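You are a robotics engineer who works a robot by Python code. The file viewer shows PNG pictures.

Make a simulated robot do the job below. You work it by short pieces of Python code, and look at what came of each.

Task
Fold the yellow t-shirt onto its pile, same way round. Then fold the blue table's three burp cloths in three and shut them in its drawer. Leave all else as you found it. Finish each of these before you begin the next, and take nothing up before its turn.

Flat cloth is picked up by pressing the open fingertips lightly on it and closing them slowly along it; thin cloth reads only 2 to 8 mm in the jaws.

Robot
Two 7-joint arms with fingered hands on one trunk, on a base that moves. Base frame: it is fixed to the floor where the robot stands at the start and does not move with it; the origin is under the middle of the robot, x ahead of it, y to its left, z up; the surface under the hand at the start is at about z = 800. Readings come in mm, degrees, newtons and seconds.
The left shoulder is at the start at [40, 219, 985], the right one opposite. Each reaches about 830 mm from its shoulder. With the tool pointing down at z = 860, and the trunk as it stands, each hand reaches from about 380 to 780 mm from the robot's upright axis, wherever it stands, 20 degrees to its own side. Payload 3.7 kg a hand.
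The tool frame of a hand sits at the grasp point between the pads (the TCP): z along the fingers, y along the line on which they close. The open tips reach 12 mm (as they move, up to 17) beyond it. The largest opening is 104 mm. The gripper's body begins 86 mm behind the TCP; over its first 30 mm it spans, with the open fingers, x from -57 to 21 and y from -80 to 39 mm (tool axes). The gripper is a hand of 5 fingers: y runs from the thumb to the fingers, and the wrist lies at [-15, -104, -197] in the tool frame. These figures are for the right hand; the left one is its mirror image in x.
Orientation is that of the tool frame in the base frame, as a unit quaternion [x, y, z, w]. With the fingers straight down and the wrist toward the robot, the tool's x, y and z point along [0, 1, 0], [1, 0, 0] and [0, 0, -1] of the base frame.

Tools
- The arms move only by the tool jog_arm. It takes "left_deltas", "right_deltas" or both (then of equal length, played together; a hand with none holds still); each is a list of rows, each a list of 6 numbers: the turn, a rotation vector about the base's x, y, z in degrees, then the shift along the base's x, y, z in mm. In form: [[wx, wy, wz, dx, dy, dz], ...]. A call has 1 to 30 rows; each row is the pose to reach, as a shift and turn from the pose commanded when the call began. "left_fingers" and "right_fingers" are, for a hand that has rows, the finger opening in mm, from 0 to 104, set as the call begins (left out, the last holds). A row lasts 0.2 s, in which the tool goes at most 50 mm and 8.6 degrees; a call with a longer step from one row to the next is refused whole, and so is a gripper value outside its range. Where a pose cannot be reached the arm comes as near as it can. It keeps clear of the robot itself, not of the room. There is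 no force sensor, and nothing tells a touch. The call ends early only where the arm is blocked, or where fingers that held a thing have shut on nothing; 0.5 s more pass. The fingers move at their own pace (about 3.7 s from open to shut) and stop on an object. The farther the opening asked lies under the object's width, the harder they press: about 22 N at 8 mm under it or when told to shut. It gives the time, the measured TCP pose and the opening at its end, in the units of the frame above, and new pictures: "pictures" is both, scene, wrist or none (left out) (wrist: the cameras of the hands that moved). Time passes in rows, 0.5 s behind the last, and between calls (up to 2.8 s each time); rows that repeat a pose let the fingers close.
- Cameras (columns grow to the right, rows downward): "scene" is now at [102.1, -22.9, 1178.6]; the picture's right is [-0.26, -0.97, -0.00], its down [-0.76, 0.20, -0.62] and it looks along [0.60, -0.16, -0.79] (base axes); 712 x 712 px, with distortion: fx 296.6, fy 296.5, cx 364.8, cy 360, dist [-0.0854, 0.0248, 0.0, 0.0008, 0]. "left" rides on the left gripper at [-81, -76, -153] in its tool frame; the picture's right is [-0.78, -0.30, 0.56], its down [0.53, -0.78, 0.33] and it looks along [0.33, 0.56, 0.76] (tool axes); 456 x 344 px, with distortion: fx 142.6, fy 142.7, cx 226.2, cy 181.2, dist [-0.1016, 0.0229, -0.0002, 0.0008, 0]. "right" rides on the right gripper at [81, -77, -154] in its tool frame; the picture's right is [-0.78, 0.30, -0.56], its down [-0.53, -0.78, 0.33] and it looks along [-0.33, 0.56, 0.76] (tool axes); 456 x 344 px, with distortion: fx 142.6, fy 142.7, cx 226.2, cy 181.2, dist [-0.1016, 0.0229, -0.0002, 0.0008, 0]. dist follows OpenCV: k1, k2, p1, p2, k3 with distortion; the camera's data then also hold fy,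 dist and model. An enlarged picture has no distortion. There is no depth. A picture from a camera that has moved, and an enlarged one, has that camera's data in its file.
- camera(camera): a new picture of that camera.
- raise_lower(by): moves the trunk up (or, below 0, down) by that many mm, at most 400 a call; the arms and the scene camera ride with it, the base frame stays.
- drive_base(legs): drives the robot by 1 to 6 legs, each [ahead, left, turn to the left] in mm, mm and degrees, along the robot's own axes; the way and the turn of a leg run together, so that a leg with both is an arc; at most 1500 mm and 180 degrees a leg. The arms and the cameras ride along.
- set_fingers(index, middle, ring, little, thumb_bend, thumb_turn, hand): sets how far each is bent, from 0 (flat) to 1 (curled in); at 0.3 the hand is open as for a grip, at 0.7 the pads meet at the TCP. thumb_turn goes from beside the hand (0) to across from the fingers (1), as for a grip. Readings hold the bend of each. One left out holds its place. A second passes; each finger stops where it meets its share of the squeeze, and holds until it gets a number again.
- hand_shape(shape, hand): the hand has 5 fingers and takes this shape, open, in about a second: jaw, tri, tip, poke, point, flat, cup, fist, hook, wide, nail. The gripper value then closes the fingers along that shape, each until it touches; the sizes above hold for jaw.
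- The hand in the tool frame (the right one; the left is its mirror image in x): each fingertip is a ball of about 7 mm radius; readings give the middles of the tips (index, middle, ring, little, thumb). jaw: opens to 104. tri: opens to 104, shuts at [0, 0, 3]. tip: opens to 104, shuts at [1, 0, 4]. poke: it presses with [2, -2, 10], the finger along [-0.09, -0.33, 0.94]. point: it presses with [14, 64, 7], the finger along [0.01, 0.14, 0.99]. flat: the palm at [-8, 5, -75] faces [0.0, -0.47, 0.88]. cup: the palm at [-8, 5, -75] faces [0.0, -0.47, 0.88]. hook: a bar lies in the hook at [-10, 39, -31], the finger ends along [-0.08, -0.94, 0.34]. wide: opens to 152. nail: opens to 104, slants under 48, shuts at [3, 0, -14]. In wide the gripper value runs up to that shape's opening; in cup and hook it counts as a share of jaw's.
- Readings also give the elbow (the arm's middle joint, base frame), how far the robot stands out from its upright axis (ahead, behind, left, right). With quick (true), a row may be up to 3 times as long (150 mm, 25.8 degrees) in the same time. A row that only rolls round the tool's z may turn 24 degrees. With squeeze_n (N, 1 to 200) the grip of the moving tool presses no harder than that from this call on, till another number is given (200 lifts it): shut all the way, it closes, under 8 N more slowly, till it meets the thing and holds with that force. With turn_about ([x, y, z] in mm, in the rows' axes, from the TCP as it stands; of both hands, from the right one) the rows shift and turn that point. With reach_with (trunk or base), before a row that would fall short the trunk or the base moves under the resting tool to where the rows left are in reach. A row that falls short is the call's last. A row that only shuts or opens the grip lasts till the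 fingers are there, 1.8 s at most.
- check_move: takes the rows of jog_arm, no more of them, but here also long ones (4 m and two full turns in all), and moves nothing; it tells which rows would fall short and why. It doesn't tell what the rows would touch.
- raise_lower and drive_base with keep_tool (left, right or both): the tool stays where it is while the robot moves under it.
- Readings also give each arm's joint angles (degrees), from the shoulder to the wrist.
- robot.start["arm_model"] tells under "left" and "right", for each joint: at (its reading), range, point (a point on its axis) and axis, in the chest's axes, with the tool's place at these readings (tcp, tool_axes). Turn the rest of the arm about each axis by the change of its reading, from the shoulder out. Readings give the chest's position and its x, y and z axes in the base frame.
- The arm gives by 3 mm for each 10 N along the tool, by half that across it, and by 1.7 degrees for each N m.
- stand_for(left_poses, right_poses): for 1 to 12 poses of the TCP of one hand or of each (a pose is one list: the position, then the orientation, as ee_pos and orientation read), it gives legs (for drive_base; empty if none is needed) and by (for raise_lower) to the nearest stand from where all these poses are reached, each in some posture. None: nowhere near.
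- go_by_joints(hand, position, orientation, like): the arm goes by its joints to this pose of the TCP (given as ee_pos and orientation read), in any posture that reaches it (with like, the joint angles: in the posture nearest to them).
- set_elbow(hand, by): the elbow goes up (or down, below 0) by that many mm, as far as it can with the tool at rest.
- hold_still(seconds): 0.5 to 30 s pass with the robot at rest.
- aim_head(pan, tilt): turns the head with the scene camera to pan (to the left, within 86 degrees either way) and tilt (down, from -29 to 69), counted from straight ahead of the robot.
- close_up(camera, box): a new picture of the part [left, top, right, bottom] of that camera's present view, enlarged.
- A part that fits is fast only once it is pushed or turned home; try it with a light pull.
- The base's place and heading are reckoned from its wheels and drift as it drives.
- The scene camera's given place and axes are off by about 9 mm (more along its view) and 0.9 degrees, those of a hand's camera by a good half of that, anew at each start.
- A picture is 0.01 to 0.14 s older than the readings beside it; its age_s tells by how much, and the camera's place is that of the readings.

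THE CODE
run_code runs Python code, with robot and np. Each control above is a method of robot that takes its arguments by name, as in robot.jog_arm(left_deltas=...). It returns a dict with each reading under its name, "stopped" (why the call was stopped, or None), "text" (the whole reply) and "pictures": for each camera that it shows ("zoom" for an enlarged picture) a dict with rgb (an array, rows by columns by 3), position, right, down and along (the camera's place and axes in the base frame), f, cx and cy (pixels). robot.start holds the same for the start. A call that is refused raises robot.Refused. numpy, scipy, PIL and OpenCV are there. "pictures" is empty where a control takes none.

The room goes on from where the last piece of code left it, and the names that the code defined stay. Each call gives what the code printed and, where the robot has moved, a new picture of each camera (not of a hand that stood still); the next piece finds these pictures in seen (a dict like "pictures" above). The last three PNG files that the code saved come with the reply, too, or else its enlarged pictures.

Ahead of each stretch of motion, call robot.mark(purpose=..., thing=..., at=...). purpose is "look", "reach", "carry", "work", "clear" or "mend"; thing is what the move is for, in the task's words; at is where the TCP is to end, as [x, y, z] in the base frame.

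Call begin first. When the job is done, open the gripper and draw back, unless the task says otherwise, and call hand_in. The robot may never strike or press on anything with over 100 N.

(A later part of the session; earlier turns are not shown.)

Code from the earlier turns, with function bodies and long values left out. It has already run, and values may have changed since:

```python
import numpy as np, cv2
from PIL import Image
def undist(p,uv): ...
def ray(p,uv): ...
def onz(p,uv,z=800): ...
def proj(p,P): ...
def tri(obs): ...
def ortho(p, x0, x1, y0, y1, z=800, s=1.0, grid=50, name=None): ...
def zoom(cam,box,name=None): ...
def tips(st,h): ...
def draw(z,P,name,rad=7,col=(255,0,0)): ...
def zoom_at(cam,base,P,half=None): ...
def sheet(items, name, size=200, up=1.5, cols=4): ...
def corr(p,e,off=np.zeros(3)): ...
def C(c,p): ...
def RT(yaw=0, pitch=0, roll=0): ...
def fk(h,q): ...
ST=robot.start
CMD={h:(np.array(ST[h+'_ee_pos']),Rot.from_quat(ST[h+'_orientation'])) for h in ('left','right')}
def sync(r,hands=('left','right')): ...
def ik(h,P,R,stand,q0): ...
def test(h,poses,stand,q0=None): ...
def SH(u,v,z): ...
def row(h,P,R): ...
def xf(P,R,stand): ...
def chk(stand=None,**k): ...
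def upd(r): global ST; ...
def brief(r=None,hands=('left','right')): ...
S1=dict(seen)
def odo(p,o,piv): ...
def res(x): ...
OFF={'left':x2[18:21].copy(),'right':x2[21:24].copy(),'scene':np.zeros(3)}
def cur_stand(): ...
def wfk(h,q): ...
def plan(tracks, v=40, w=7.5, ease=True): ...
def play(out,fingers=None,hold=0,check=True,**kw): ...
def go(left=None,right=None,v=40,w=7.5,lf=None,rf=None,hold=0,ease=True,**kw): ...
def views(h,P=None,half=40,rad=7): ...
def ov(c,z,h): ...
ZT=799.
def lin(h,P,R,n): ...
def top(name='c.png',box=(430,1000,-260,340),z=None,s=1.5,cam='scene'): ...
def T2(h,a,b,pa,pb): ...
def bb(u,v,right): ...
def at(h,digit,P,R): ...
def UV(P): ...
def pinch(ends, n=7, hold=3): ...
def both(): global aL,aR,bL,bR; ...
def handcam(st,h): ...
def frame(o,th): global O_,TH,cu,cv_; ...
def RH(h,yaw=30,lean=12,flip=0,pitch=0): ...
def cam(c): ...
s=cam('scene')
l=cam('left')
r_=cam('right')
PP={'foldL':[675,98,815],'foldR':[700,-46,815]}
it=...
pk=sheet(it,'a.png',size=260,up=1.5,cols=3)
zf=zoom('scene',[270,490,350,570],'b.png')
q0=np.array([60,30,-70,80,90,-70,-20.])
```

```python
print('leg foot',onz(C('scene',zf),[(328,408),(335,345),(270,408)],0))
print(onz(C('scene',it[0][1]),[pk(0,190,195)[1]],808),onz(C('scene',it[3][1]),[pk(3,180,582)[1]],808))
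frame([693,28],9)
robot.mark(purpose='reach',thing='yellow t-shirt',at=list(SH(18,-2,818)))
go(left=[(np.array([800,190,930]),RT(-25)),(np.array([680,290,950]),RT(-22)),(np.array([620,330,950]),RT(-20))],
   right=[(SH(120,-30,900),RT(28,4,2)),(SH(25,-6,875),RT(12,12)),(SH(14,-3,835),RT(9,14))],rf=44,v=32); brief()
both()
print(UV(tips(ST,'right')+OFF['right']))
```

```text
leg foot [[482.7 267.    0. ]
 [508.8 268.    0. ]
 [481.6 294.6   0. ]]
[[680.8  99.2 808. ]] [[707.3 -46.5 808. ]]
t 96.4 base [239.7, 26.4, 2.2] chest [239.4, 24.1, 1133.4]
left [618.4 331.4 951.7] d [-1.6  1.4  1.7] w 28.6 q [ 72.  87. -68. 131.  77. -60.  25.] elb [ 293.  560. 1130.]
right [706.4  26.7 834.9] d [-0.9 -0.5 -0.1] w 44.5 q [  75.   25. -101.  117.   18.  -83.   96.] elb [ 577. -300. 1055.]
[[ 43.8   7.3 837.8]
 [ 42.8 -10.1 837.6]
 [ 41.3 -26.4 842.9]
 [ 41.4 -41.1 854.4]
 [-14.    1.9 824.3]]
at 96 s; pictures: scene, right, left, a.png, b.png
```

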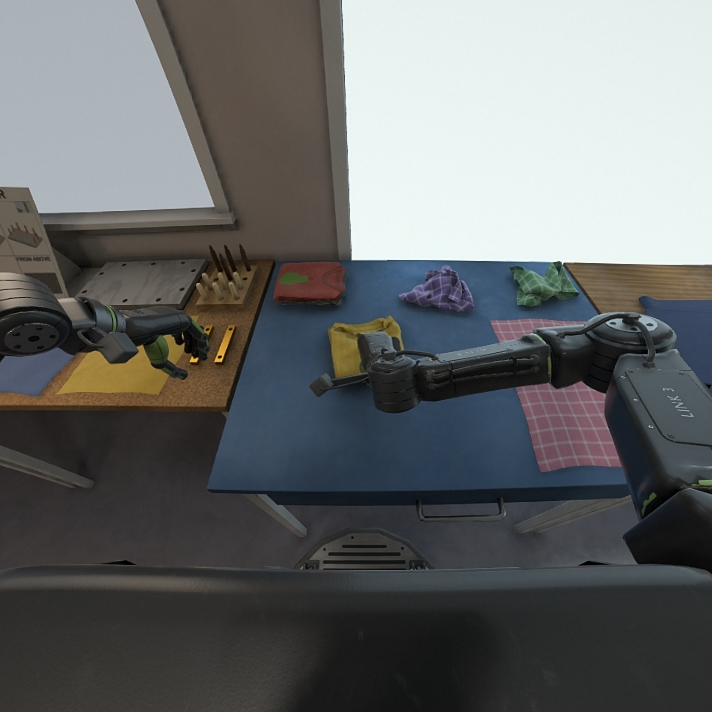

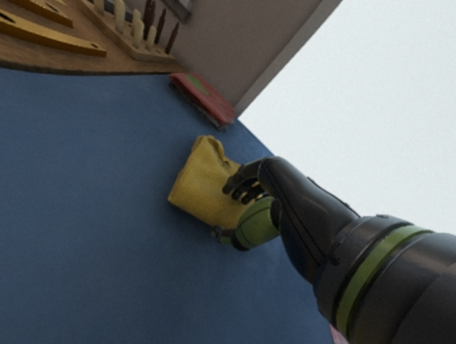

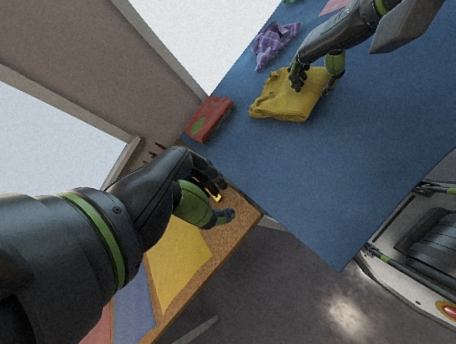

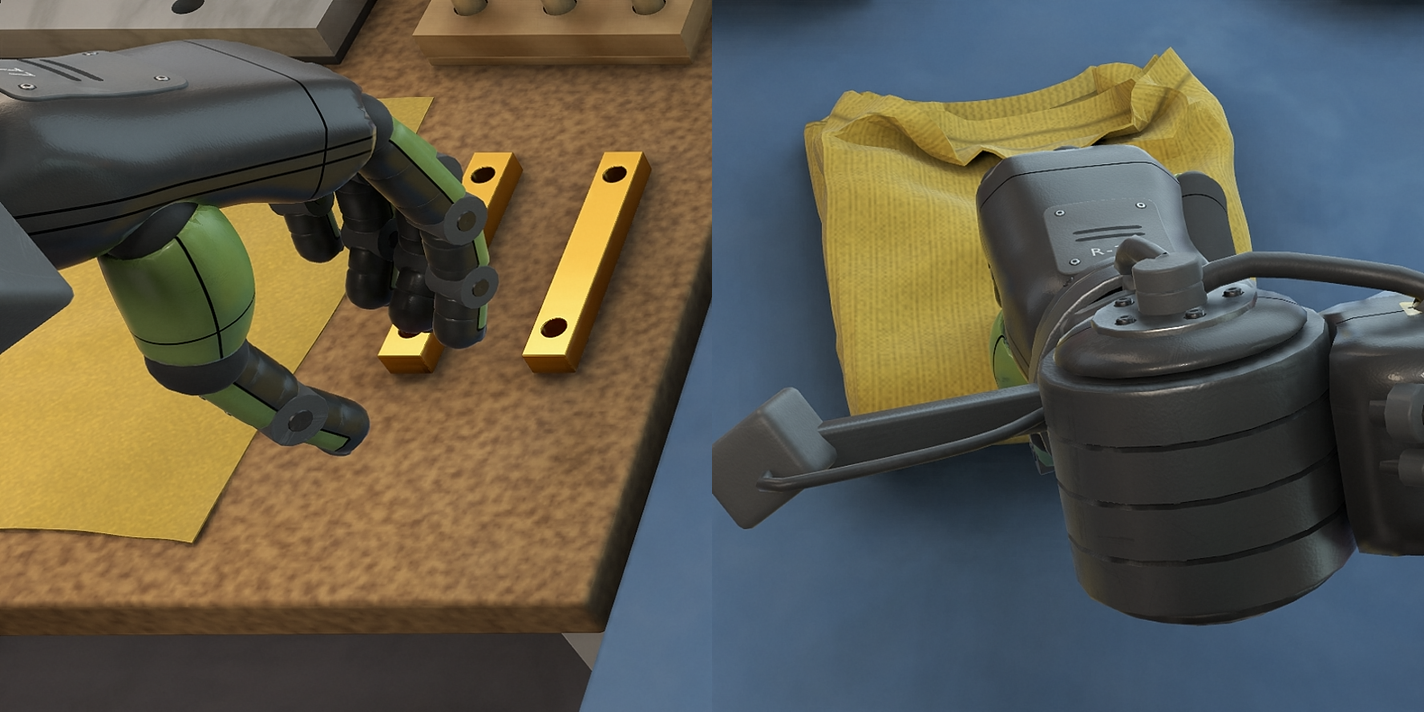

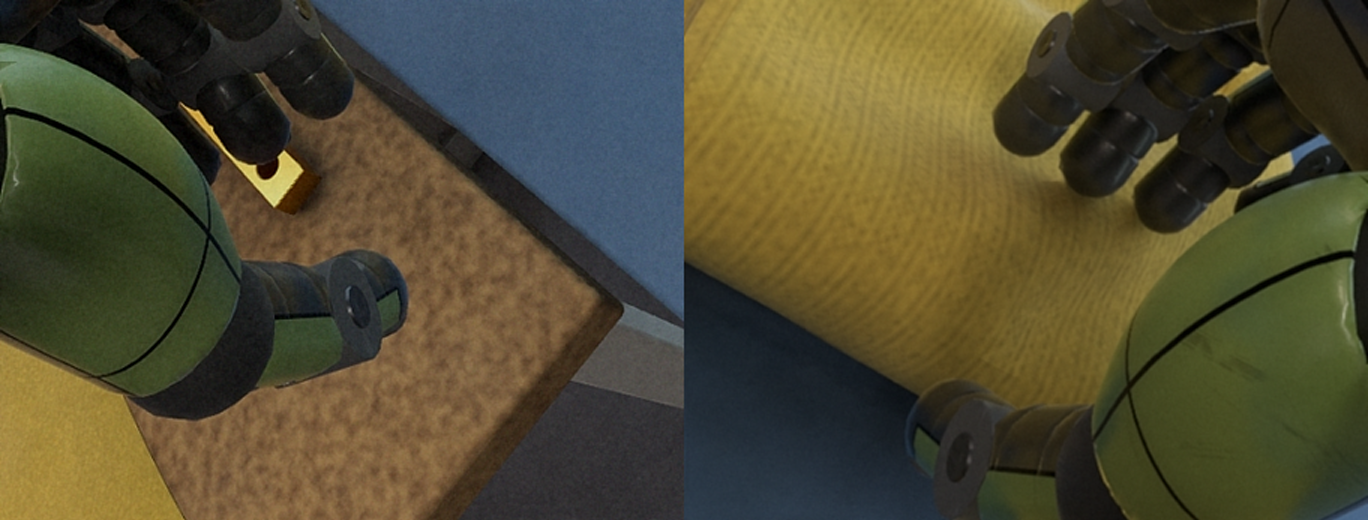

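```python
go(right=[(SH(14,-3,815.5),RT(9,14))],v=6); brief(hands=['right'])
rows=[]
for i in range(9):
    t=(i+1)/9; w_=44*(1-t)+4*t; p_=14+16*t
    R=RT(9,p_); th=SH(-14+36*t,-3,805)
    rows.append((th-R.apply([0,-(w_/2+7.5),3]),R))
print(UV([p for p,_ in rows]))
play({'right':rows},{'right':0},hold=3); brief(hands=['right'])
print(UV(tips(ST,'right')+OFF['right']))
z=zoom('right',[160,150,290,270]); zl_=zoom('left',[240,45,370,145])
Image.fromarray(cv2.resize(np.hstack([z['rgb'],zl_['rgb']]),None,fx=1.5,fy=1.5,interpolation=cv2.INTER_CUBIC)).save('b.png')
```

```text
t 97.7 base [239.7, 26.4, 2.2] chest [239.2, 24.2, 1132.7]
right [706.5  27.3 816.9] d [-0.8  0.1  1.4] w 44.7 q [  74.   25. -104.  115.   16.  -82.   98.] elb [ 576. -297. 1049.]
[[ 15.4  -3.  815.3]
 [ 17.   -3.  815.4]
 [ 18.6  -3.  815.4]
 [ 20.1  -3.  815.2]
 [ 21.8  -3.  814.9]
 [ 23.4  -3.  814.5]
 [ 25.1  -3.  813.9]
 [ 26.9  -3.  813.2]
 [ 28.7  -3.  812.3]]
t 100.5 base [239.7, 26.4, 2.2] chest [239.1, 24.2, 1133.7]
right [720.8  29.4 814.8] d [-1.  -0.1  2.5] w 0.0 q [  70.   24. -110.  114.   -7.  -85.  106.] elb [ 570. -292. 1026.]
[[ 36.9   7.2 814. ]
 [ 36.7  -8.9 813.9]
 [ 30.8 -25.5 814.8]
 [ 24.4 -40.6 826.4]
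 [ 21.6   0.8 806.4]]
at 100 s; pictures: scene, right, b.png
```

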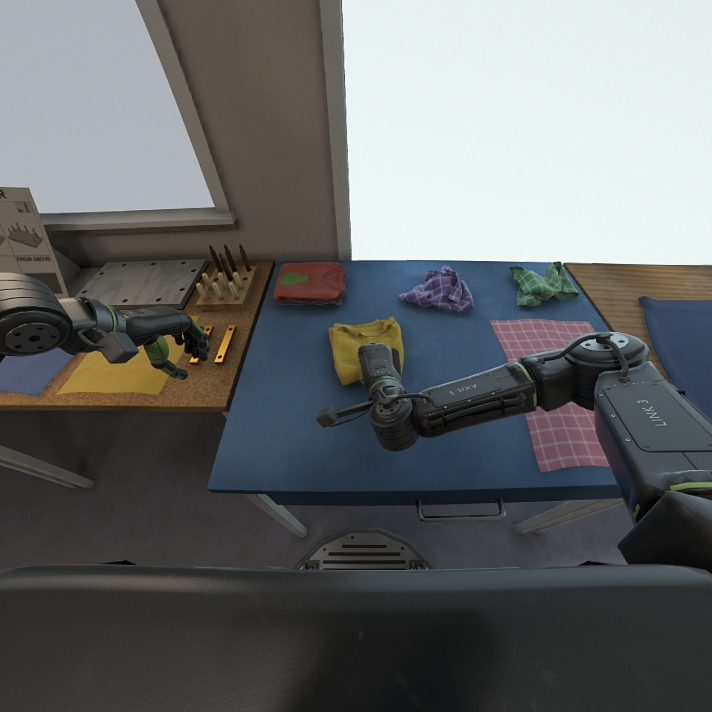

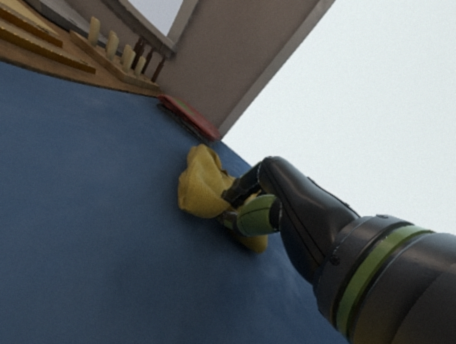

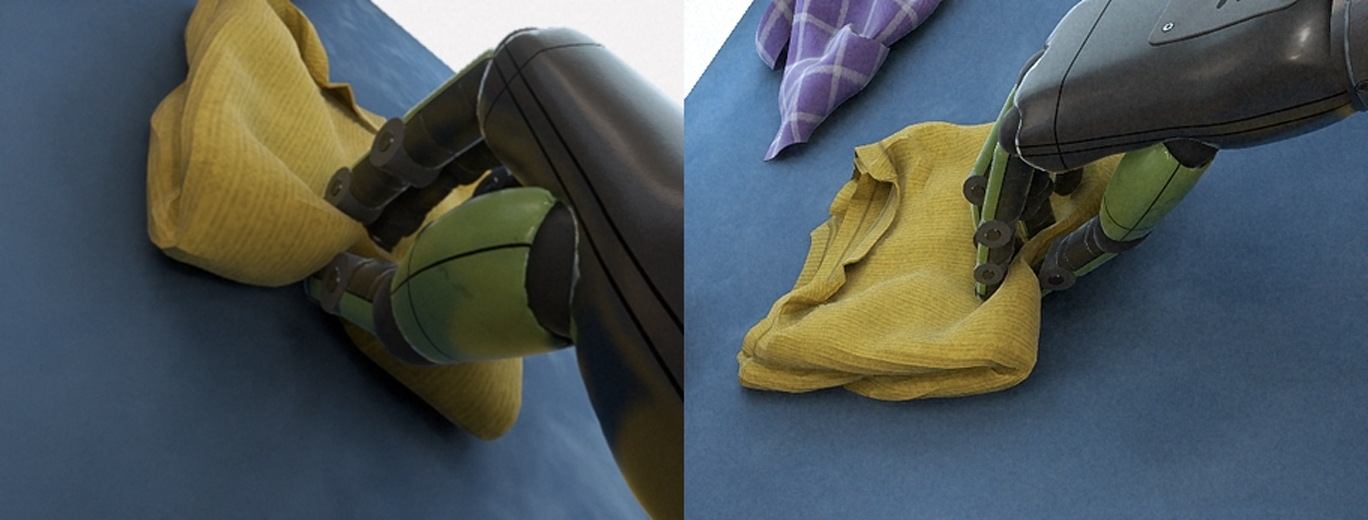

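```python
robot.mark(purpose='carry',thing='yellow t-shirt',at=[1016,280,862])
go(right=[(SH(48,-3,865),RT(9,24)),(SH(100,-3,945),RT(9,14)),(SH(150,-3,995),RT(14,8)),(np.array([872,58,1035]),RT(38,4))],v=22,w=5); brief(hands=['right'])
s=cam('scene');l=cam('left');r_=cam('right')
P=np.array(ST['right_ee_pos'])-[0,0,80]
a=zoom_at('scene',s,P,75); b=zoom_at('left',l,P,60); c=zoom('right',[120,110,330,300])
Image.fromarray(a['rgb']).save('a.png')
Image.fromarray(cv2.resize(np.hstack([b['rgb'],c['rgb']]),None,fx=1.5,fy=1.5,interpolation=cv2.INTER_CUBIC)).save('b.png')
```

```text
t 104.8 base [239.7, 26.4, 2.2] chest [240.5, 24.3, 1132.4]
right [ 871.4   57.4 1034.4] d [-0.6 -0.6 -0.6] w 0.0 q [ 95.  16. -81.  67.  78. -62.  18.] elb [ 599. -248. 1165.]
at 106 s; pictures: scene, right, a.png, b.png
```

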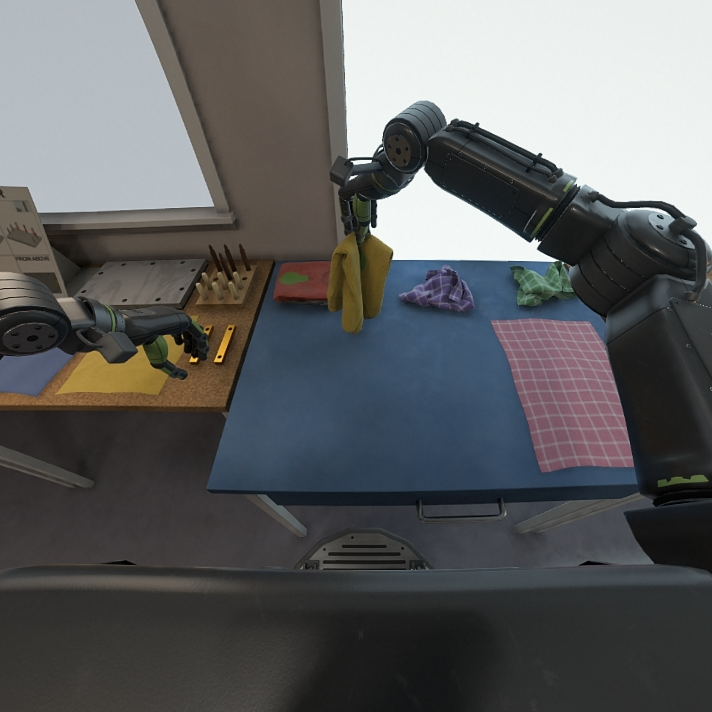

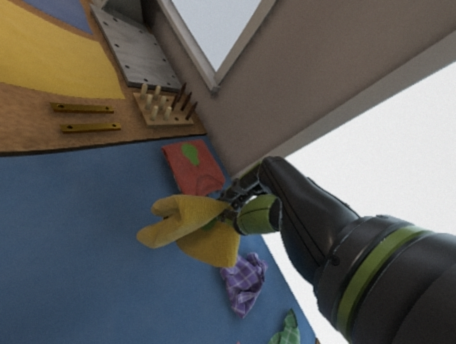

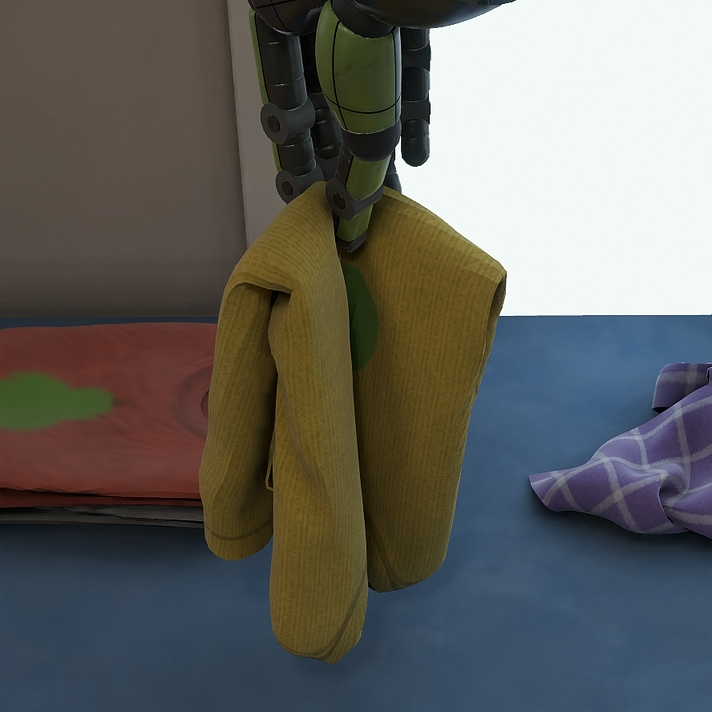

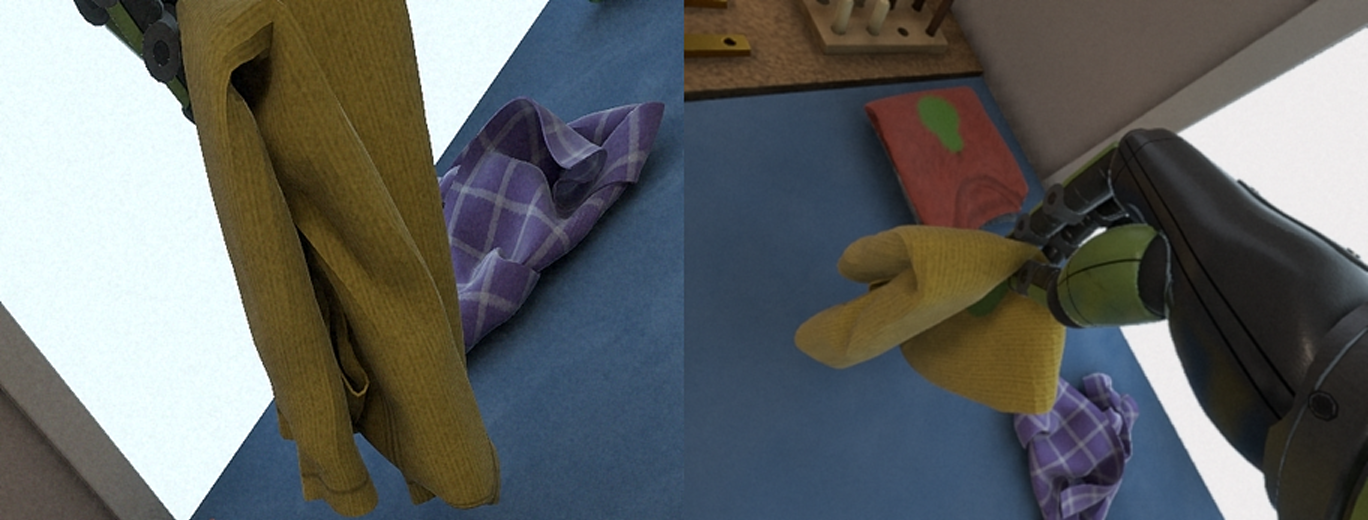

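```python
r=upd(robot.drive_base(legs=[[22,-6,56]],keep_tool='right')); print(r['text'][-700:])
r=upd(robot.aim_head(pan=-44,tilt=40)); print(np.array(r['right_ee_pos'])-CMD['right'][0]); sync(r); brief()
s=cam('scene')
P=np.array([980,140,900]); a=zoom_at('scene',s,P,110); Image.fromarray(a['rgb']).save('a.png')
top(name='c.png',box=(880,1160,0,380),z=831,s=2.2)
```

```text
lbow: [-153.8, 376.9, 1130.1]
right_ee_pos: [870.6, 51.3, 1035.5]
right_orientation: [0.44, 0.897, 0.032, 0.018]
right_grip_width: 0.0
right_shape: jaw
right_bend: [0.67, 0.7, 0.72, 0.72, 0.7, 1.0]
right_fingertips: [[8.9, 6.0, 4.9], [-11.7, 4.8, 4.9], [-27.4, 0.0, 0.9], [-42.6, 2.2, -11.9], [-0.5, -8.0, 2.8]]
right_joint angles: [98.8, 109.0, -77.2, 121.8, 76.1, -74.9, 33.3]
right_elbow: [681.1, -287.8, 1125.1]
trunk travel left (down, up): [-371.0, 101.0]
robot x, y, heading: [257.9, 26.7, 58.0]
stands out: [460.0, 360.0, 600.0, 590.0]
chest position: [259.4, 27.9, 1133.2]
chest axes: [[0.5296, 0.8483, 0.0001], [-0.8483, 0.5296, 0.0004], [0.0003, -0.0003, 1.0]]
head pan, tilt: [-0.1, 52.1]
[-1.4 -6.8  0.5]
t 116.6 base [257.9, 26.7, 58.0] chest [259.4, 27.8, 1133.2]
left [219.4 514.3 952.4] d [0. 0. 0.] w 28.6 q [ 74.  87. -70. 131.  77. -59.  25.] elb [-154.  377. 1130.]
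right [ 870.6   51.2 1035.5] d [0. 0. 0.] w 0.0 q [ 99. 109. -77. 122.  76. -75.  33.] elb [ 681. -288. 1125.]
at 118 s; pictures: scene, right, left, a.png, c.png
```

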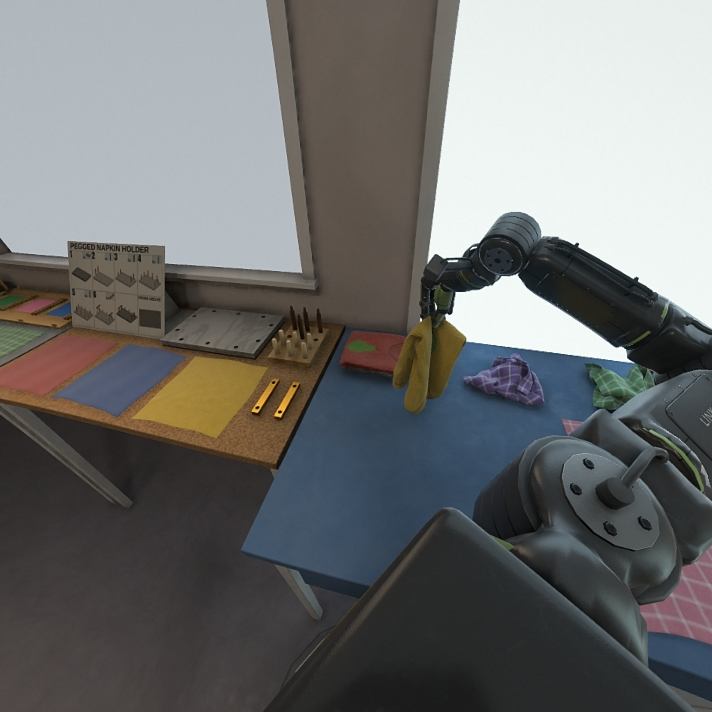

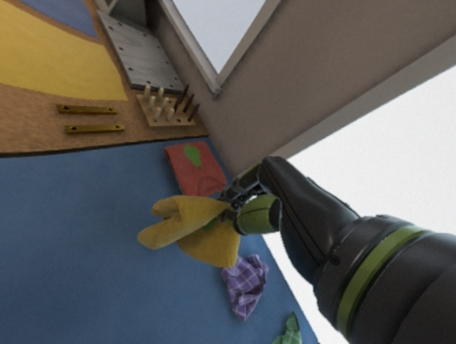

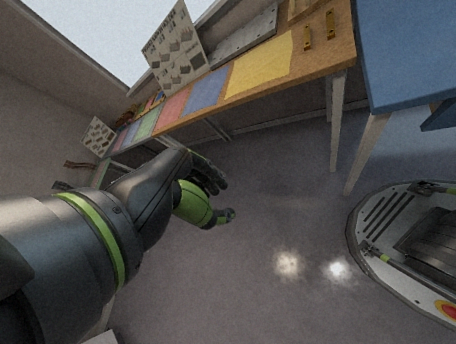

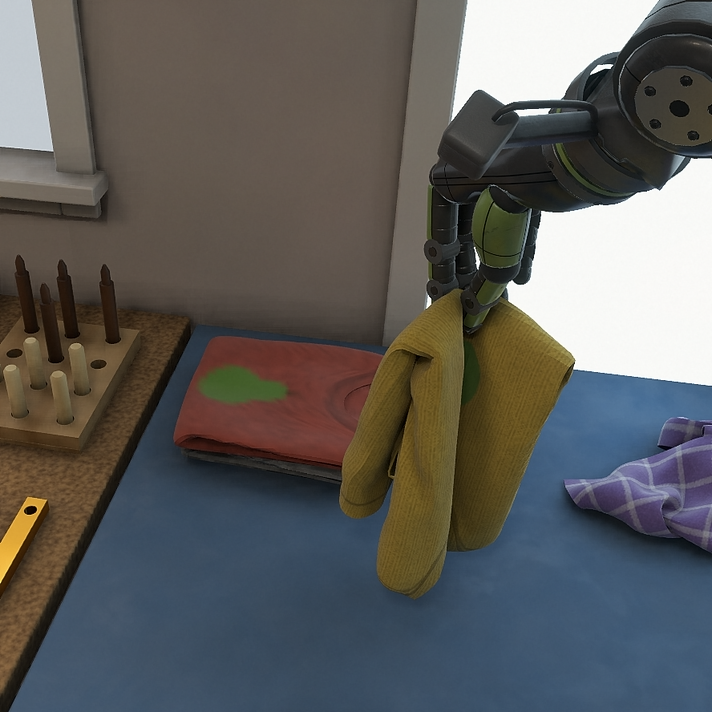

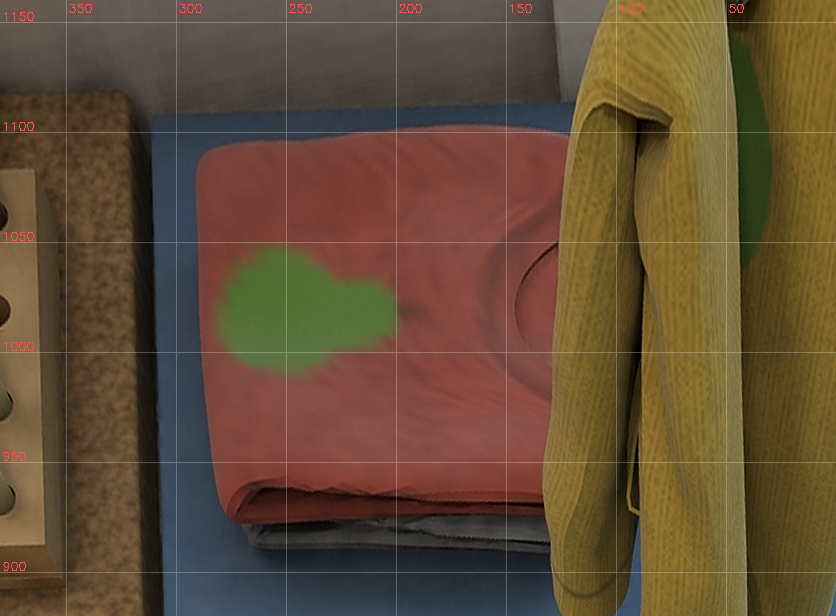

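```python
zr_=zoom('right',[125,75,245,166]); zr2_=zoom('right',[125,130,245,221]); zr3_=zoom('right',[120,180,250,278])
Image.fromarray(cv2.resize(np.hstack([zr_['rgb'],zr2_['rgb']]),None,fx=1.5,fy=1.5,interpolation=cv2.INTER_CUBIC)).save('a.png')
Image.fromarray(cv2.resize(zr3_['rgb'],None,fx=1.5,fy=1.5,interpolation=cv2.INTER_CUBIC)).save('b.png')
```

```text
at 119 s; pictures: a.png, b.png
```

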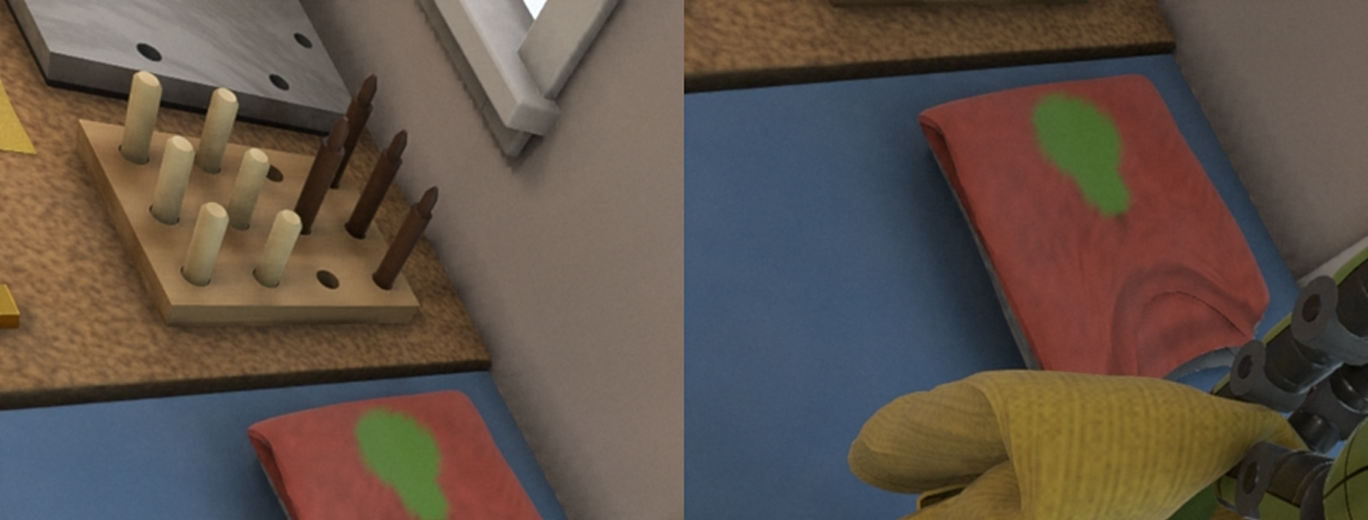

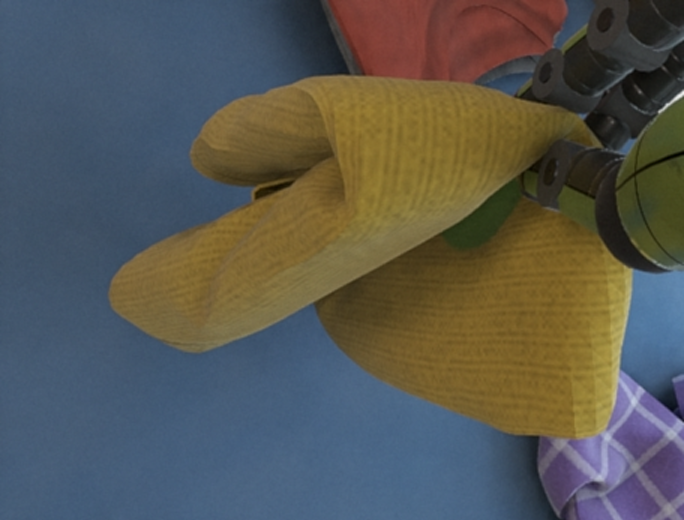

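```python
A_=C('scene',a)
def tt(pa,z,pb,off=0): return tri([(A_,pa),(C('right',z),((pb[0]-off)/1.5,pb[1]/1.5))])
print('print tip',tt((288,390),zr2_,(1119,216),684))
print('near fold corner',tt((175,440),zr2_,(921,112),684))
print('far fold corner',tt((211,338),zr2_,(1146,77),684))
print('table far left',tt((196,323),zr2_,(1175,55),684))
print('neck apex',tt((344,403),zr2_,(1167,294),684))
print('brown peg top',tt((106,264),zr_,(435,188)))
print('pale peg top',tt((78,345),zr_,(287,214)))
print('collar half near bottom',tt((402,596),zr3_,(110,295)))
print('hem half near bottom',tt((350,516),zr3_,(192,155)))
print('far bottom',tt((470,550),zr3_,(318,308)))
print('fold near corner',tt((412,353),zr3_,(335,160)))
print('fold far corner',tt((573,365),zr3_,(605,430)))
print(ST['right_ee_pos'])
```

```text
print tip (array([1021.7,  195.9,  829.5]), [3.0, 3.0])
near fold corner (array([941.9, 281.2, 818.5]), [1.5, 1.5])
far fold corner (array([1111.6,  296.6,  810.8]), [2.8, 2.8])
table far left (array([1188.2,  337.2,  773.6]), [3.2, 3.2])
neck apex (array([1044.4,  146.5,  807.2]), [2.6, 2.6])
brown peg top (array([1092.3,  395.5,  894.2]), [2.0, 2.0])
pale peg top (array([996.7, 389.2, 864.9]), [1.3, 1.3])
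collar half near bottom (array([791.5,  71.8, 845.3]), [4.8, 4.8])
hem half near bottom (array([829.4, 111.7, 875.8]), [0.1, 0.1])
far bottom (array([864.8,  25.3, 826.2]), [2.7, 2.7])
fold near corner (array([ 815.6,   79.9, 1031.7]), [2.7, 2.7])
fold far corner (array([ 858.3,  -16.3, 1011.9]), [2.5, 2.5])
[870.6, 51.2, 1035.5]
at 119 s; pictures: none, as the robot has not moved
```

```python
chk(right=[([1016,95,1025],RT(93,4,-4)),([1016,155,975],RT(93,-4,-6)),([1016,215,922],RT(93,-12,-8)),([1016,268,858],RT(93,-22,-10)),([1016,295,862],RT(93,-12,-14))])
go(right=[([950,58,1048],RT(66,4,-2)),([1008,72,1045],RT(90,4,-4)),([1016,92,1028],RT(93,3,-4))],v=24,w=5); brief(hands=['right'])
def look(P,half=100,box=[110,110,330,300]):
    global a,c
    s=cam('scene'); a=zoom_at('scene',s,P,half); Image.fromarray(a['rgb']).save('a.png')
    c=zoom('right',box); Image.fromarray(cv2.resize(c['rgb'],None,fx=2,fy=2,interpolation=cv2.INTER_CUBIC)).save('b.png')
look([1010,160,920],80)
```

```text
every row is in reach
right fingertips at the last pose, as now bent (base frame): [[1007.0, 301.0, 854.0], [1028.0, 301.0, 859.0], [1041.0, 300.0, 867.0], [1053.0, 306.0, 883.0], [1017.0, 289.0, 861.0]]
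t 122.9 base [257.9, 26.7, 58.0] chest [260.3, 28.4, 1133.1]
right [1015.2   93.4 1028.1] d [-0.8  1.4  0.1] w 0.0 q [ 96.  79. -77.  53. 112. -82. -61.] elb [ 769. -150. 1147.]
at 124 s; pictures: scene, right, a.png, b.png
```

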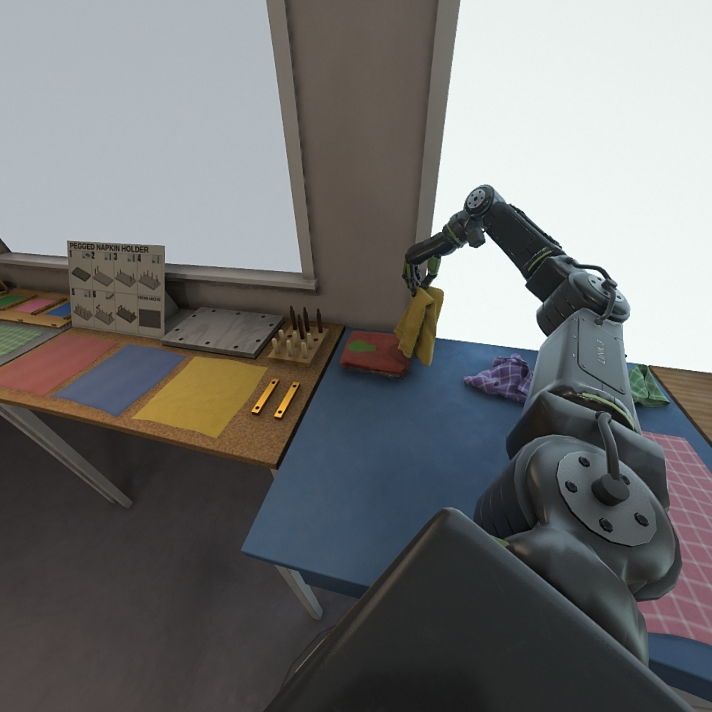

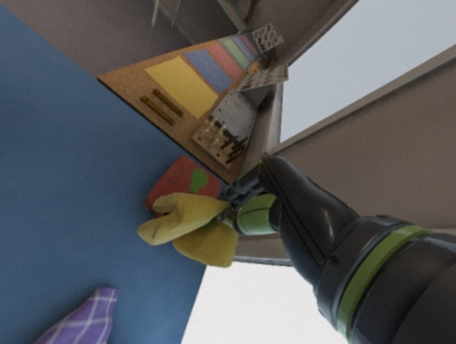

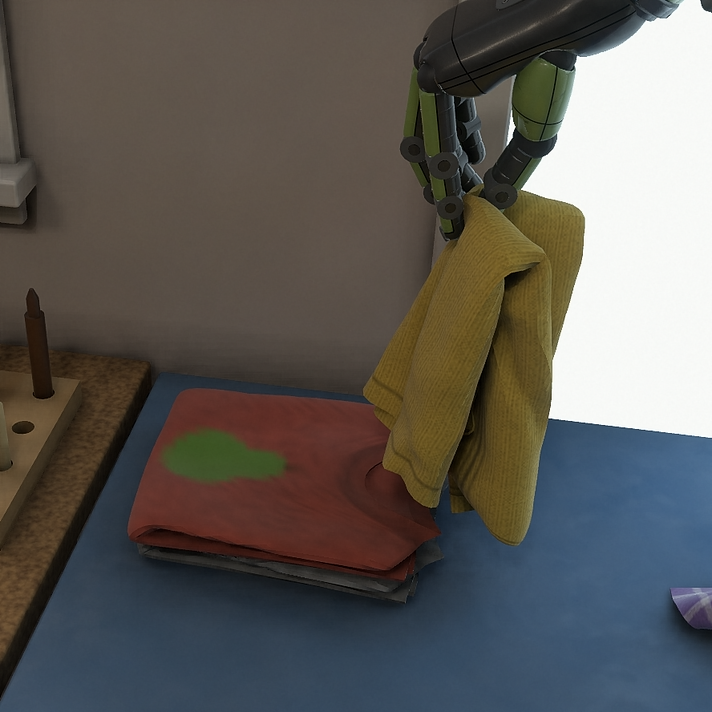

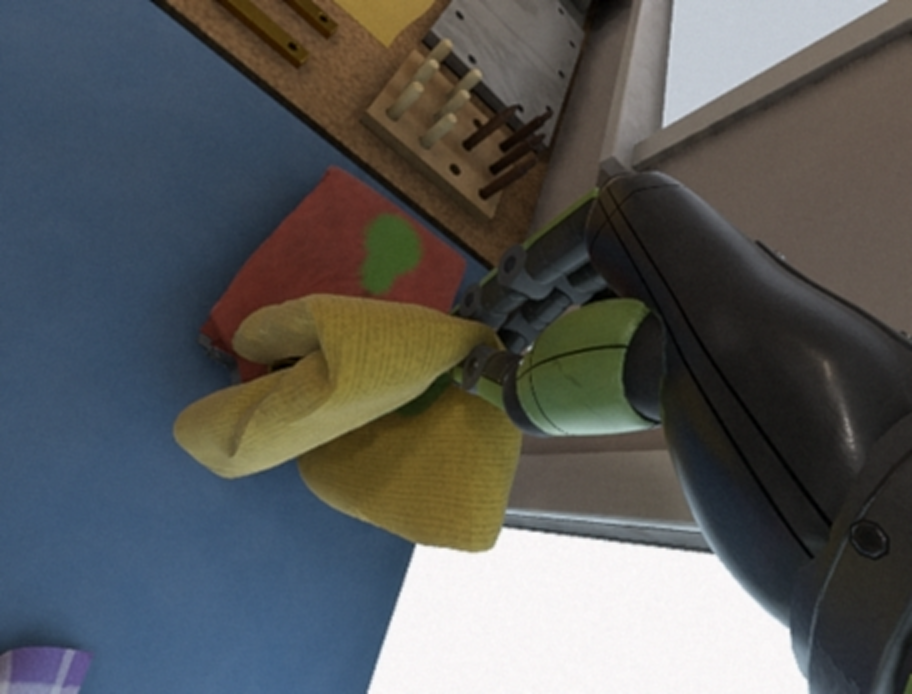

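```python
def onx(p,uv,x):
    d=ray(p,uv); return p['position']+d*((x-p['position'][0])/d[:,0])[:,None]
print(onx(C('scene',a),[(364,393)],1030),onx(C('scene',a),[(432,505),(385,465)],975),onx(C('scene',a),[(515,545)],965))
go(right=[([1016,90,1014],RT(93,-12,-6)),([1016,96,998],RT(93,-24,-8))],v=12,w=5); brief(hands=['right'])
look([1010,160,920],80)
```

```text
[[1030.   151.9  889.3]] [[975.   98.4 852.4]
 [975.  129.  877.4]] [[965.   46.  839.6]]
t 125.6 base [257.9, 26.7, 58.0] chest [260.4, 29.0, 1133.4]
right [1015.3   98.6  998.1] d [-0.7  2.6  0.1] w 0.0 q [102.  69. -88.  55.  92. -89. -53.] elb [ 780.  -99. 1160.]
at 126 s; pictures: scene, right, a.png, b.png
```

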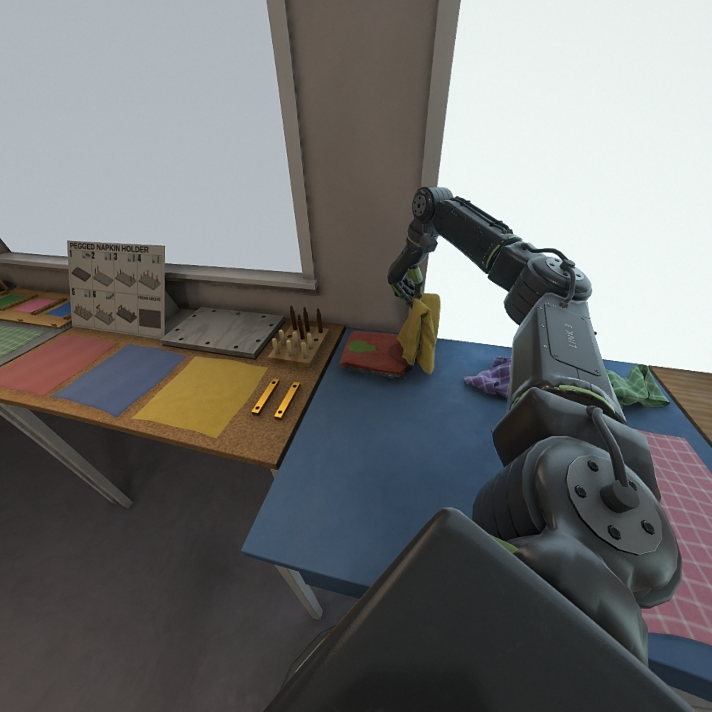

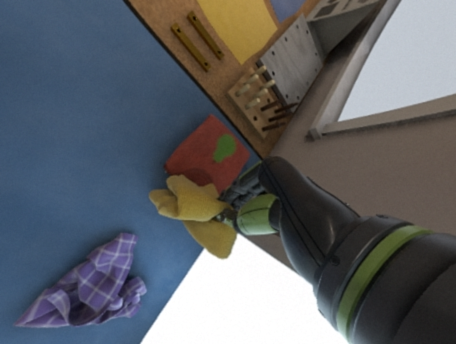

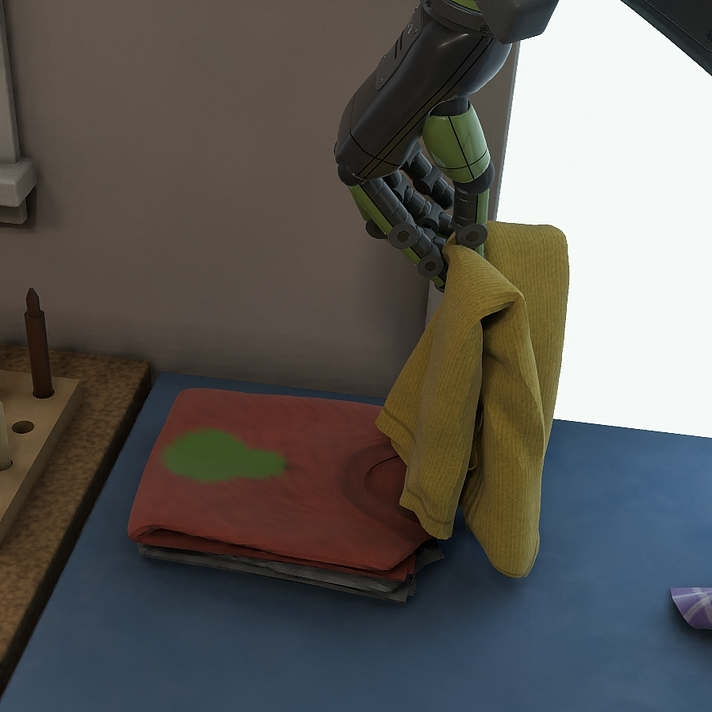

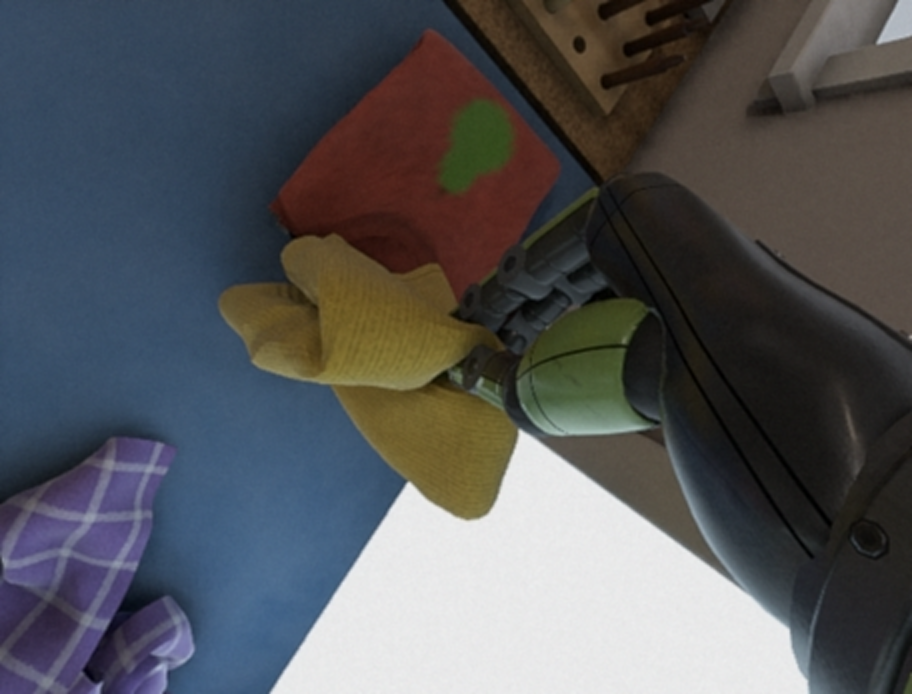

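```python
go(right=[([1016,130,982],RT(93,-24,-8)),([1016,175,950],RT(93,-24,-9)),([1016,205,922],RT(93,-24,-10))],v=14,w=5); brief(hands=['right'])
look([1010,180,900],80)
```

```text
t 128.9 base [257.9, 26.7, 58.0] chest [260.2, 29.4, 1133.4]
right [1015.2  207.3  922.2] d [-0.8  2.3  0.2] w 0.0 q [ 90.  54. -87.  43.  92. -77. -51.] elb [ 781.  -11. 1136.]
at 130 s; pictures: scene, right, a.png, b.png
```

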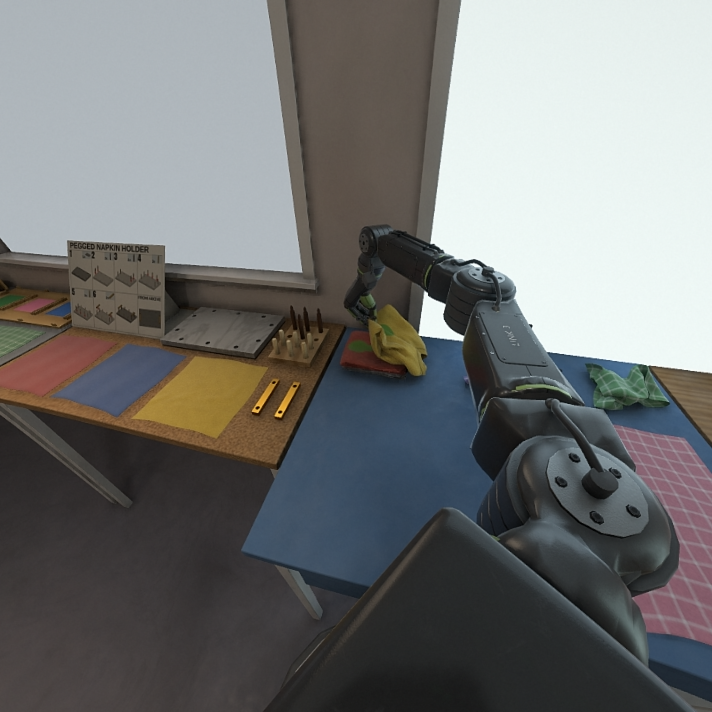

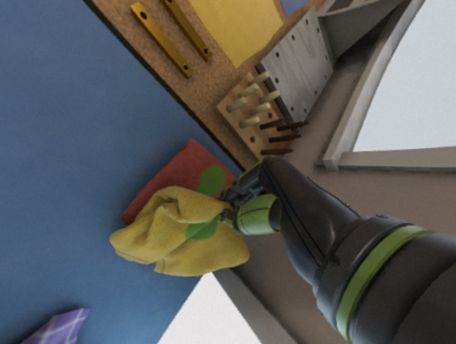

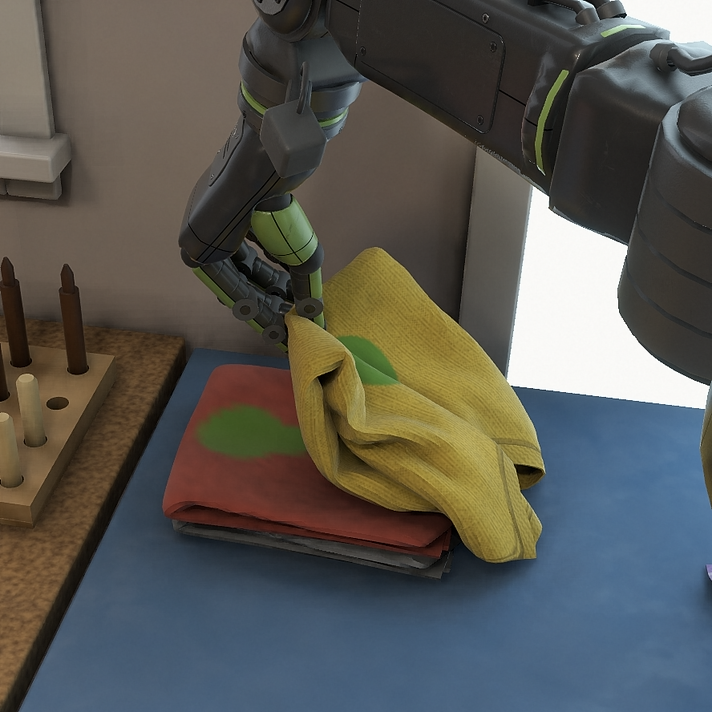

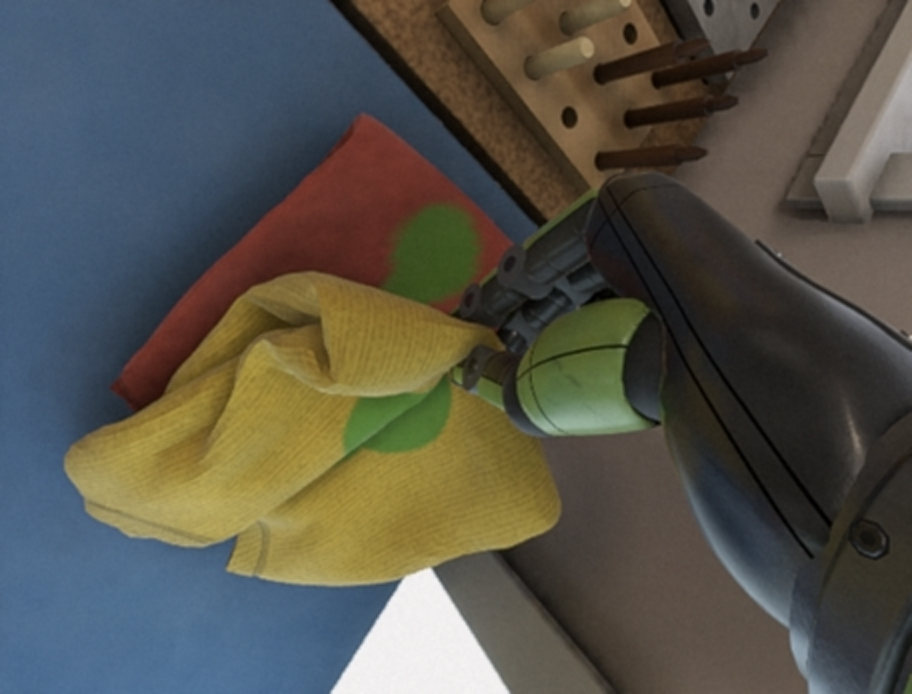

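```python
go(right=[([1015,245,892],RT(93,-25,-10)),([1015,270,866],RT(93,-26,-12)),([1015,274,856],RT(93,-26,-13))],v=12,w=5); brief(hands=['right'])
look([1010,200,880],65)
```

```text
t 132.3 base [257.9, 26.6, 58.0] chest [260.0, 29.8, 1133.3]
right [1013.9  276.8  855.8] d [-1.1  2.8 -0.2] w 0.0 q [ 84.  32. -85.  13.  91. -70. -62.] elb [ 742.  101. 1105.]
at 132 s; pictures: scene, right, a.png, b.png
```

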